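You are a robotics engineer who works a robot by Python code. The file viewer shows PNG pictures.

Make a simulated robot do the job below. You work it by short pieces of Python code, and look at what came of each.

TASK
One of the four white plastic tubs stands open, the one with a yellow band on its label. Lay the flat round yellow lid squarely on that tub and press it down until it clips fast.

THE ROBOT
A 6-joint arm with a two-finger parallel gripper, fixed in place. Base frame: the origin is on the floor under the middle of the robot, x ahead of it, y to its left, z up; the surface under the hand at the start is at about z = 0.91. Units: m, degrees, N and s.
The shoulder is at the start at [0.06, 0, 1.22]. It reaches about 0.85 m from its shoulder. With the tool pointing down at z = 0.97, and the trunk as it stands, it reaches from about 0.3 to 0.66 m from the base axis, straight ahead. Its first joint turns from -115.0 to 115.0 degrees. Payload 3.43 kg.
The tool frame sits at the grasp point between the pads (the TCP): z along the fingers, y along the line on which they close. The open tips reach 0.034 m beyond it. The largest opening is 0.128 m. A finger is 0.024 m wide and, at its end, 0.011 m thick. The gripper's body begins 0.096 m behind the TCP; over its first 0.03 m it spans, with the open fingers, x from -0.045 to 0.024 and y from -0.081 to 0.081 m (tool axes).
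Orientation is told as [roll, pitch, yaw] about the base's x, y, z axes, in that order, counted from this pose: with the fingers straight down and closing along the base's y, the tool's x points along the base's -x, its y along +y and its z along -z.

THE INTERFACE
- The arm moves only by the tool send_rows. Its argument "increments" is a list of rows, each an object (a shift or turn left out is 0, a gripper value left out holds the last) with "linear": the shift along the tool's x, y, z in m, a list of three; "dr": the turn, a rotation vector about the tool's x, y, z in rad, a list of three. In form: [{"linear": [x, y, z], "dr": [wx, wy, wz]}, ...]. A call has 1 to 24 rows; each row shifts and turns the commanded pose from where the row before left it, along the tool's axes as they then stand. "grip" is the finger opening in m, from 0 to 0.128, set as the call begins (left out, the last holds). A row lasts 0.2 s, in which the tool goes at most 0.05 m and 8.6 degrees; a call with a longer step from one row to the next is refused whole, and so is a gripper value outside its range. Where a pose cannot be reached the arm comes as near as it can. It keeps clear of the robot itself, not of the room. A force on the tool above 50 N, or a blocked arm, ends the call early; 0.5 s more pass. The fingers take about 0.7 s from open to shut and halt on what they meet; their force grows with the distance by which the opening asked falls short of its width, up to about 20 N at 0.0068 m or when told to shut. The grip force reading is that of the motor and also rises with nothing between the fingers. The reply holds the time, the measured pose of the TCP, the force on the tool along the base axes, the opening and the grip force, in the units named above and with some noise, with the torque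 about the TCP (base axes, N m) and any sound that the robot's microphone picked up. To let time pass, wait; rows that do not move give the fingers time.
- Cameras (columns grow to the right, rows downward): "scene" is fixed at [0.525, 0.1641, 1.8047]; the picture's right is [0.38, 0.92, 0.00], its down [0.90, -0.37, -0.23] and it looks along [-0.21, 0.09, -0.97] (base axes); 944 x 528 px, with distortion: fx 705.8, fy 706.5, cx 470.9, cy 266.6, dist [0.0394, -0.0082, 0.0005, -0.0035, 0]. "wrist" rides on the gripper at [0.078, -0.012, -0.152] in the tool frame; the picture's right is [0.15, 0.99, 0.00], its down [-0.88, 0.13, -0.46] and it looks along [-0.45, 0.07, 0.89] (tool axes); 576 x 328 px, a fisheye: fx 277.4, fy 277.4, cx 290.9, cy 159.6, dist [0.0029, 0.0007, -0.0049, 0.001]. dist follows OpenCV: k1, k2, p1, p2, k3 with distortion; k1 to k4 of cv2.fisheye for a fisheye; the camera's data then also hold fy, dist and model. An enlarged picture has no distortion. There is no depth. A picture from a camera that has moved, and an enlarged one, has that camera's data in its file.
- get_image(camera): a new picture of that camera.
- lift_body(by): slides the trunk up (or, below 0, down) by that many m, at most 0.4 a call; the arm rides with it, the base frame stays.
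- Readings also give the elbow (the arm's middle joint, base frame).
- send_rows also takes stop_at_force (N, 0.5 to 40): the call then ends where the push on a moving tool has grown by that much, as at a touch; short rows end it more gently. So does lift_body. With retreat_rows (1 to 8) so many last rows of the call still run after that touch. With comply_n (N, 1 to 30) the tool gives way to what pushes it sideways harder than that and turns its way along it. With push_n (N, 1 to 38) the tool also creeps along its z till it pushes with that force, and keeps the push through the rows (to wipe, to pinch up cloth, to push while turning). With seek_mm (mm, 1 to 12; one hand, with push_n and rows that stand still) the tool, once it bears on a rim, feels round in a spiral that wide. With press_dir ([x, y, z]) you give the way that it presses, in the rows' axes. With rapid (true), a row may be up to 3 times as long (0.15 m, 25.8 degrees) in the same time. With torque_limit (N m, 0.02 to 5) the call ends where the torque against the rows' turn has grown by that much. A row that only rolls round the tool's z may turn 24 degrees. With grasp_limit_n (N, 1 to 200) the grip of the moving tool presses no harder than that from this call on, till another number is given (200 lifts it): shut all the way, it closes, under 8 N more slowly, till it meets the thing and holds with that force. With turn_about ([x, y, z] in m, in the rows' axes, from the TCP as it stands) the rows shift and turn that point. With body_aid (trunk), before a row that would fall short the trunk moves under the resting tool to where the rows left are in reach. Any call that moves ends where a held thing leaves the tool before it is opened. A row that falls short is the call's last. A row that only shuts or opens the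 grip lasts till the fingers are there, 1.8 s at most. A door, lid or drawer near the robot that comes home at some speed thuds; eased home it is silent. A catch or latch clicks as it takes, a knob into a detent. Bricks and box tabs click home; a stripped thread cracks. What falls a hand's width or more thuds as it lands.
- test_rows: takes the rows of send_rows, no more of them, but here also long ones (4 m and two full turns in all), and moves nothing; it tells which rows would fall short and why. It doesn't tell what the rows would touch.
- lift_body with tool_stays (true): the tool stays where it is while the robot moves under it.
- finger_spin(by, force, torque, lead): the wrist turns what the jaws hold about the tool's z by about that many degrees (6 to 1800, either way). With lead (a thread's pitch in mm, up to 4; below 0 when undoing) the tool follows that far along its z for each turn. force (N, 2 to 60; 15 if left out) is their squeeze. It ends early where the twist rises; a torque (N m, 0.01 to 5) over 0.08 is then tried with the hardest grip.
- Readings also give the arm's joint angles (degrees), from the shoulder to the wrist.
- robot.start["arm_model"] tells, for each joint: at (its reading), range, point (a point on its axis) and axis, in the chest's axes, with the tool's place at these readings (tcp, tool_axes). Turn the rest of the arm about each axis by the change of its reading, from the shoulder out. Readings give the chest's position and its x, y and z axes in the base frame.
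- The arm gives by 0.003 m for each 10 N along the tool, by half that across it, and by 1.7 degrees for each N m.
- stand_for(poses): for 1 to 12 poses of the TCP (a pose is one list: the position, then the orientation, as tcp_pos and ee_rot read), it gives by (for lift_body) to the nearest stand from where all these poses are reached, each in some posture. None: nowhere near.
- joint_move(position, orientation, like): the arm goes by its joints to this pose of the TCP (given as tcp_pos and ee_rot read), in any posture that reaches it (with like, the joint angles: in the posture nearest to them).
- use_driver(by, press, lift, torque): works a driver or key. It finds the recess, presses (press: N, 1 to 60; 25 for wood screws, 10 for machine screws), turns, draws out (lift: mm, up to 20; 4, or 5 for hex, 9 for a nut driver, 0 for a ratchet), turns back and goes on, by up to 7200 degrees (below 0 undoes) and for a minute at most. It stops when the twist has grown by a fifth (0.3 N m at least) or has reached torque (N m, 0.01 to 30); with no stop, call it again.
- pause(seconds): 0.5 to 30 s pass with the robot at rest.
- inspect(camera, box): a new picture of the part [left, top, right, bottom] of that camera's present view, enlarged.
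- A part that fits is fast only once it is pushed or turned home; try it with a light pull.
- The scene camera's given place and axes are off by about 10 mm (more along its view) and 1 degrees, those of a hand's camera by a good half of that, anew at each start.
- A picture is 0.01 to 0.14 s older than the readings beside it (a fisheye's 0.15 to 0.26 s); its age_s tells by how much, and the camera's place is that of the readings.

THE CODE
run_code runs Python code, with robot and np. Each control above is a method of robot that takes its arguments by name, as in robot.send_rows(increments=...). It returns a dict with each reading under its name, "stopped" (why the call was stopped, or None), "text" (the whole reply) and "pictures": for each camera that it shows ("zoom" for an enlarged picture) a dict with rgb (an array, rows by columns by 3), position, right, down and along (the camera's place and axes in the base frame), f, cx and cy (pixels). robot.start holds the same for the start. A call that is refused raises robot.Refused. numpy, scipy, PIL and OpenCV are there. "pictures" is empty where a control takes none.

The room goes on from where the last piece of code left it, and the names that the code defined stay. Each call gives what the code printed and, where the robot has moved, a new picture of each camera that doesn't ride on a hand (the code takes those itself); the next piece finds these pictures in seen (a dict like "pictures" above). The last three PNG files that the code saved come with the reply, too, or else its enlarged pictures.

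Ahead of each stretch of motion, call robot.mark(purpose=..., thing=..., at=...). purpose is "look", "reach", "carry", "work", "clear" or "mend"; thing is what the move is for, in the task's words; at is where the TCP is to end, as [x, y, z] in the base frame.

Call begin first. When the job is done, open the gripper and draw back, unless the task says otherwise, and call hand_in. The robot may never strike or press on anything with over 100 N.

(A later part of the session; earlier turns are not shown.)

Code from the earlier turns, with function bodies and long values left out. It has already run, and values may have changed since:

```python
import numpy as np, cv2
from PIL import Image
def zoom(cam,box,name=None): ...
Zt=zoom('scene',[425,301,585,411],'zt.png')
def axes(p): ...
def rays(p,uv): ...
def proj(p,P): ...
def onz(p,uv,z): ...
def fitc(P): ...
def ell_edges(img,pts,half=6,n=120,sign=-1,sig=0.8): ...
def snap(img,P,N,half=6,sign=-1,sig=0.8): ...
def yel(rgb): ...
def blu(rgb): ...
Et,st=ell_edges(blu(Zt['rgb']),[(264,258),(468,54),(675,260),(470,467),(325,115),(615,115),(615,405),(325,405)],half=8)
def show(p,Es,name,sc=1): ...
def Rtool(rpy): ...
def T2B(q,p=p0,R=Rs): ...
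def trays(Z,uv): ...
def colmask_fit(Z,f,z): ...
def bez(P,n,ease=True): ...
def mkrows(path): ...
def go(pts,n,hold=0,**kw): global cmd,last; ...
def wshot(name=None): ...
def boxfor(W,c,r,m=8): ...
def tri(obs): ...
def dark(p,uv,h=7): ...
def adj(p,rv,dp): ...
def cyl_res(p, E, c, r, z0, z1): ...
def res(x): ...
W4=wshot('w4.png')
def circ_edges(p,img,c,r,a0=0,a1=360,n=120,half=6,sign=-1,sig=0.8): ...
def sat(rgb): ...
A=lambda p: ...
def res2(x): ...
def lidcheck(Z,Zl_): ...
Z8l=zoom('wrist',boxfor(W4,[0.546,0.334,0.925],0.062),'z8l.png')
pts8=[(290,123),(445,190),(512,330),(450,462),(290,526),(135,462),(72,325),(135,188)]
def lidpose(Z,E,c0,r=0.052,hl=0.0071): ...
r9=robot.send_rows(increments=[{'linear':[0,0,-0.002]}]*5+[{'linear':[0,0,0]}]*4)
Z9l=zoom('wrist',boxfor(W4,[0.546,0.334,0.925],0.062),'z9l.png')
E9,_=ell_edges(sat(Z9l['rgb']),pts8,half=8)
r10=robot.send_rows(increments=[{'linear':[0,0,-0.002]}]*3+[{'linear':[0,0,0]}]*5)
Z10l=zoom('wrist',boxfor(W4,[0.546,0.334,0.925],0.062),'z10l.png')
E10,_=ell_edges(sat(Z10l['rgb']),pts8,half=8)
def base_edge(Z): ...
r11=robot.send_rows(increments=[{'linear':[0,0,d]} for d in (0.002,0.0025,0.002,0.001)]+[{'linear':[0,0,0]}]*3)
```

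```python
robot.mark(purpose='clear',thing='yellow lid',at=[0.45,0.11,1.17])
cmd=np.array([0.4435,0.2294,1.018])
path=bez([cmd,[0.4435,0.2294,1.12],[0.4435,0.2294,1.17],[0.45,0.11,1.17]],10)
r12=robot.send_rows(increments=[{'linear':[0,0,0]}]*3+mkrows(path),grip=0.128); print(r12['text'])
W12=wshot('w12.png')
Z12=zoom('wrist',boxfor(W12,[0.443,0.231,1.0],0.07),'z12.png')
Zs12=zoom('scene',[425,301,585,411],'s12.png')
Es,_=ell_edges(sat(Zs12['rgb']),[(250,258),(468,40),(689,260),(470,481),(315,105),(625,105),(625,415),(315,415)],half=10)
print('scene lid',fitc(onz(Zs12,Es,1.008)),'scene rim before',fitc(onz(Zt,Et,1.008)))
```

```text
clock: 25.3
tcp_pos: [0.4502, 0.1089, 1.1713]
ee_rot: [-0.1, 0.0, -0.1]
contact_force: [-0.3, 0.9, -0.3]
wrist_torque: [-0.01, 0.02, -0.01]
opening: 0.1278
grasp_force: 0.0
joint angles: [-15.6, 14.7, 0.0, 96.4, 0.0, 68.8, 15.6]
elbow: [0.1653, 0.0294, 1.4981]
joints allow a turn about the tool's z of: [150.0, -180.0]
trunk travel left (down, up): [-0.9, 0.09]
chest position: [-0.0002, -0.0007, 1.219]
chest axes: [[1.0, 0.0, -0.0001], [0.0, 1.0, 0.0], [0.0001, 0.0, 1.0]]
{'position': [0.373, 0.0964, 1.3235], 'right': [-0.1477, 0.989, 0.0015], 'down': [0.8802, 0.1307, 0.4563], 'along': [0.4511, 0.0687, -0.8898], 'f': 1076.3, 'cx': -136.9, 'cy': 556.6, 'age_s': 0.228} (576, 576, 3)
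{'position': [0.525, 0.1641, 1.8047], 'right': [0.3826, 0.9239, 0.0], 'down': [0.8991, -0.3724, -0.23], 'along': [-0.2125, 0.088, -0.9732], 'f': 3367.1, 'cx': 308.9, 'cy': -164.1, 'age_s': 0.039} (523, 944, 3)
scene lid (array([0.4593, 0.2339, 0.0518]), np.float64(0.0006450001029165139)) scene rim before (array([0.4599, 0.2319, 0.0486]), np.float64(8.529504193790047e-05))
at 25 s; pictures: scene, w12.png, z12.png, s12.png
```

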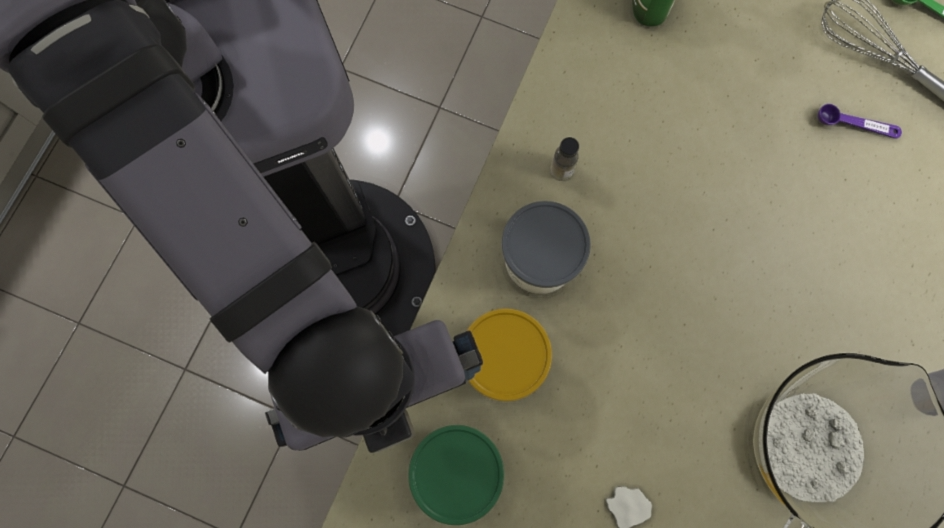

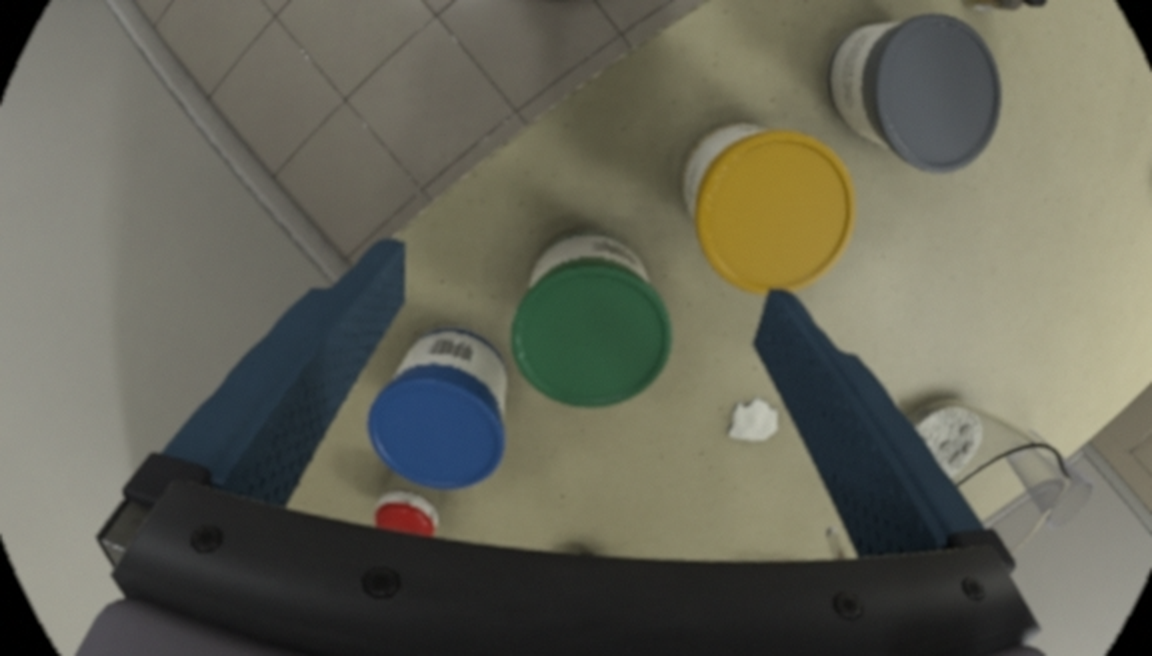

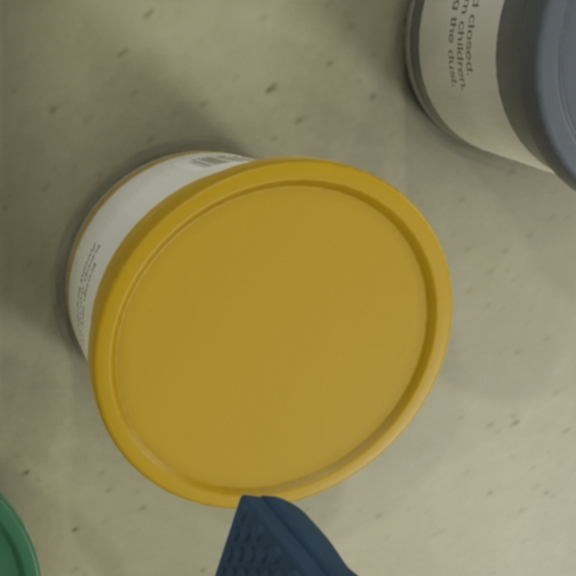

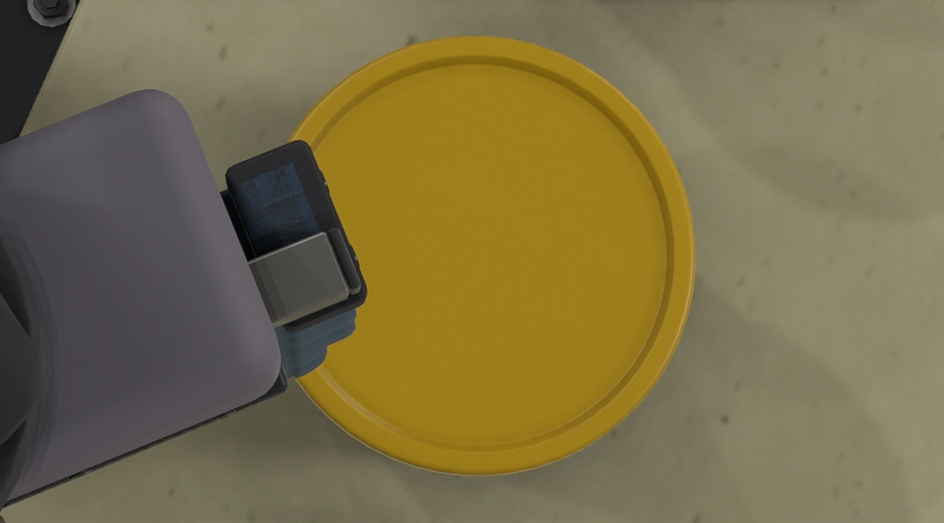

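Request:
hand_in()

```text
Handed in.
```

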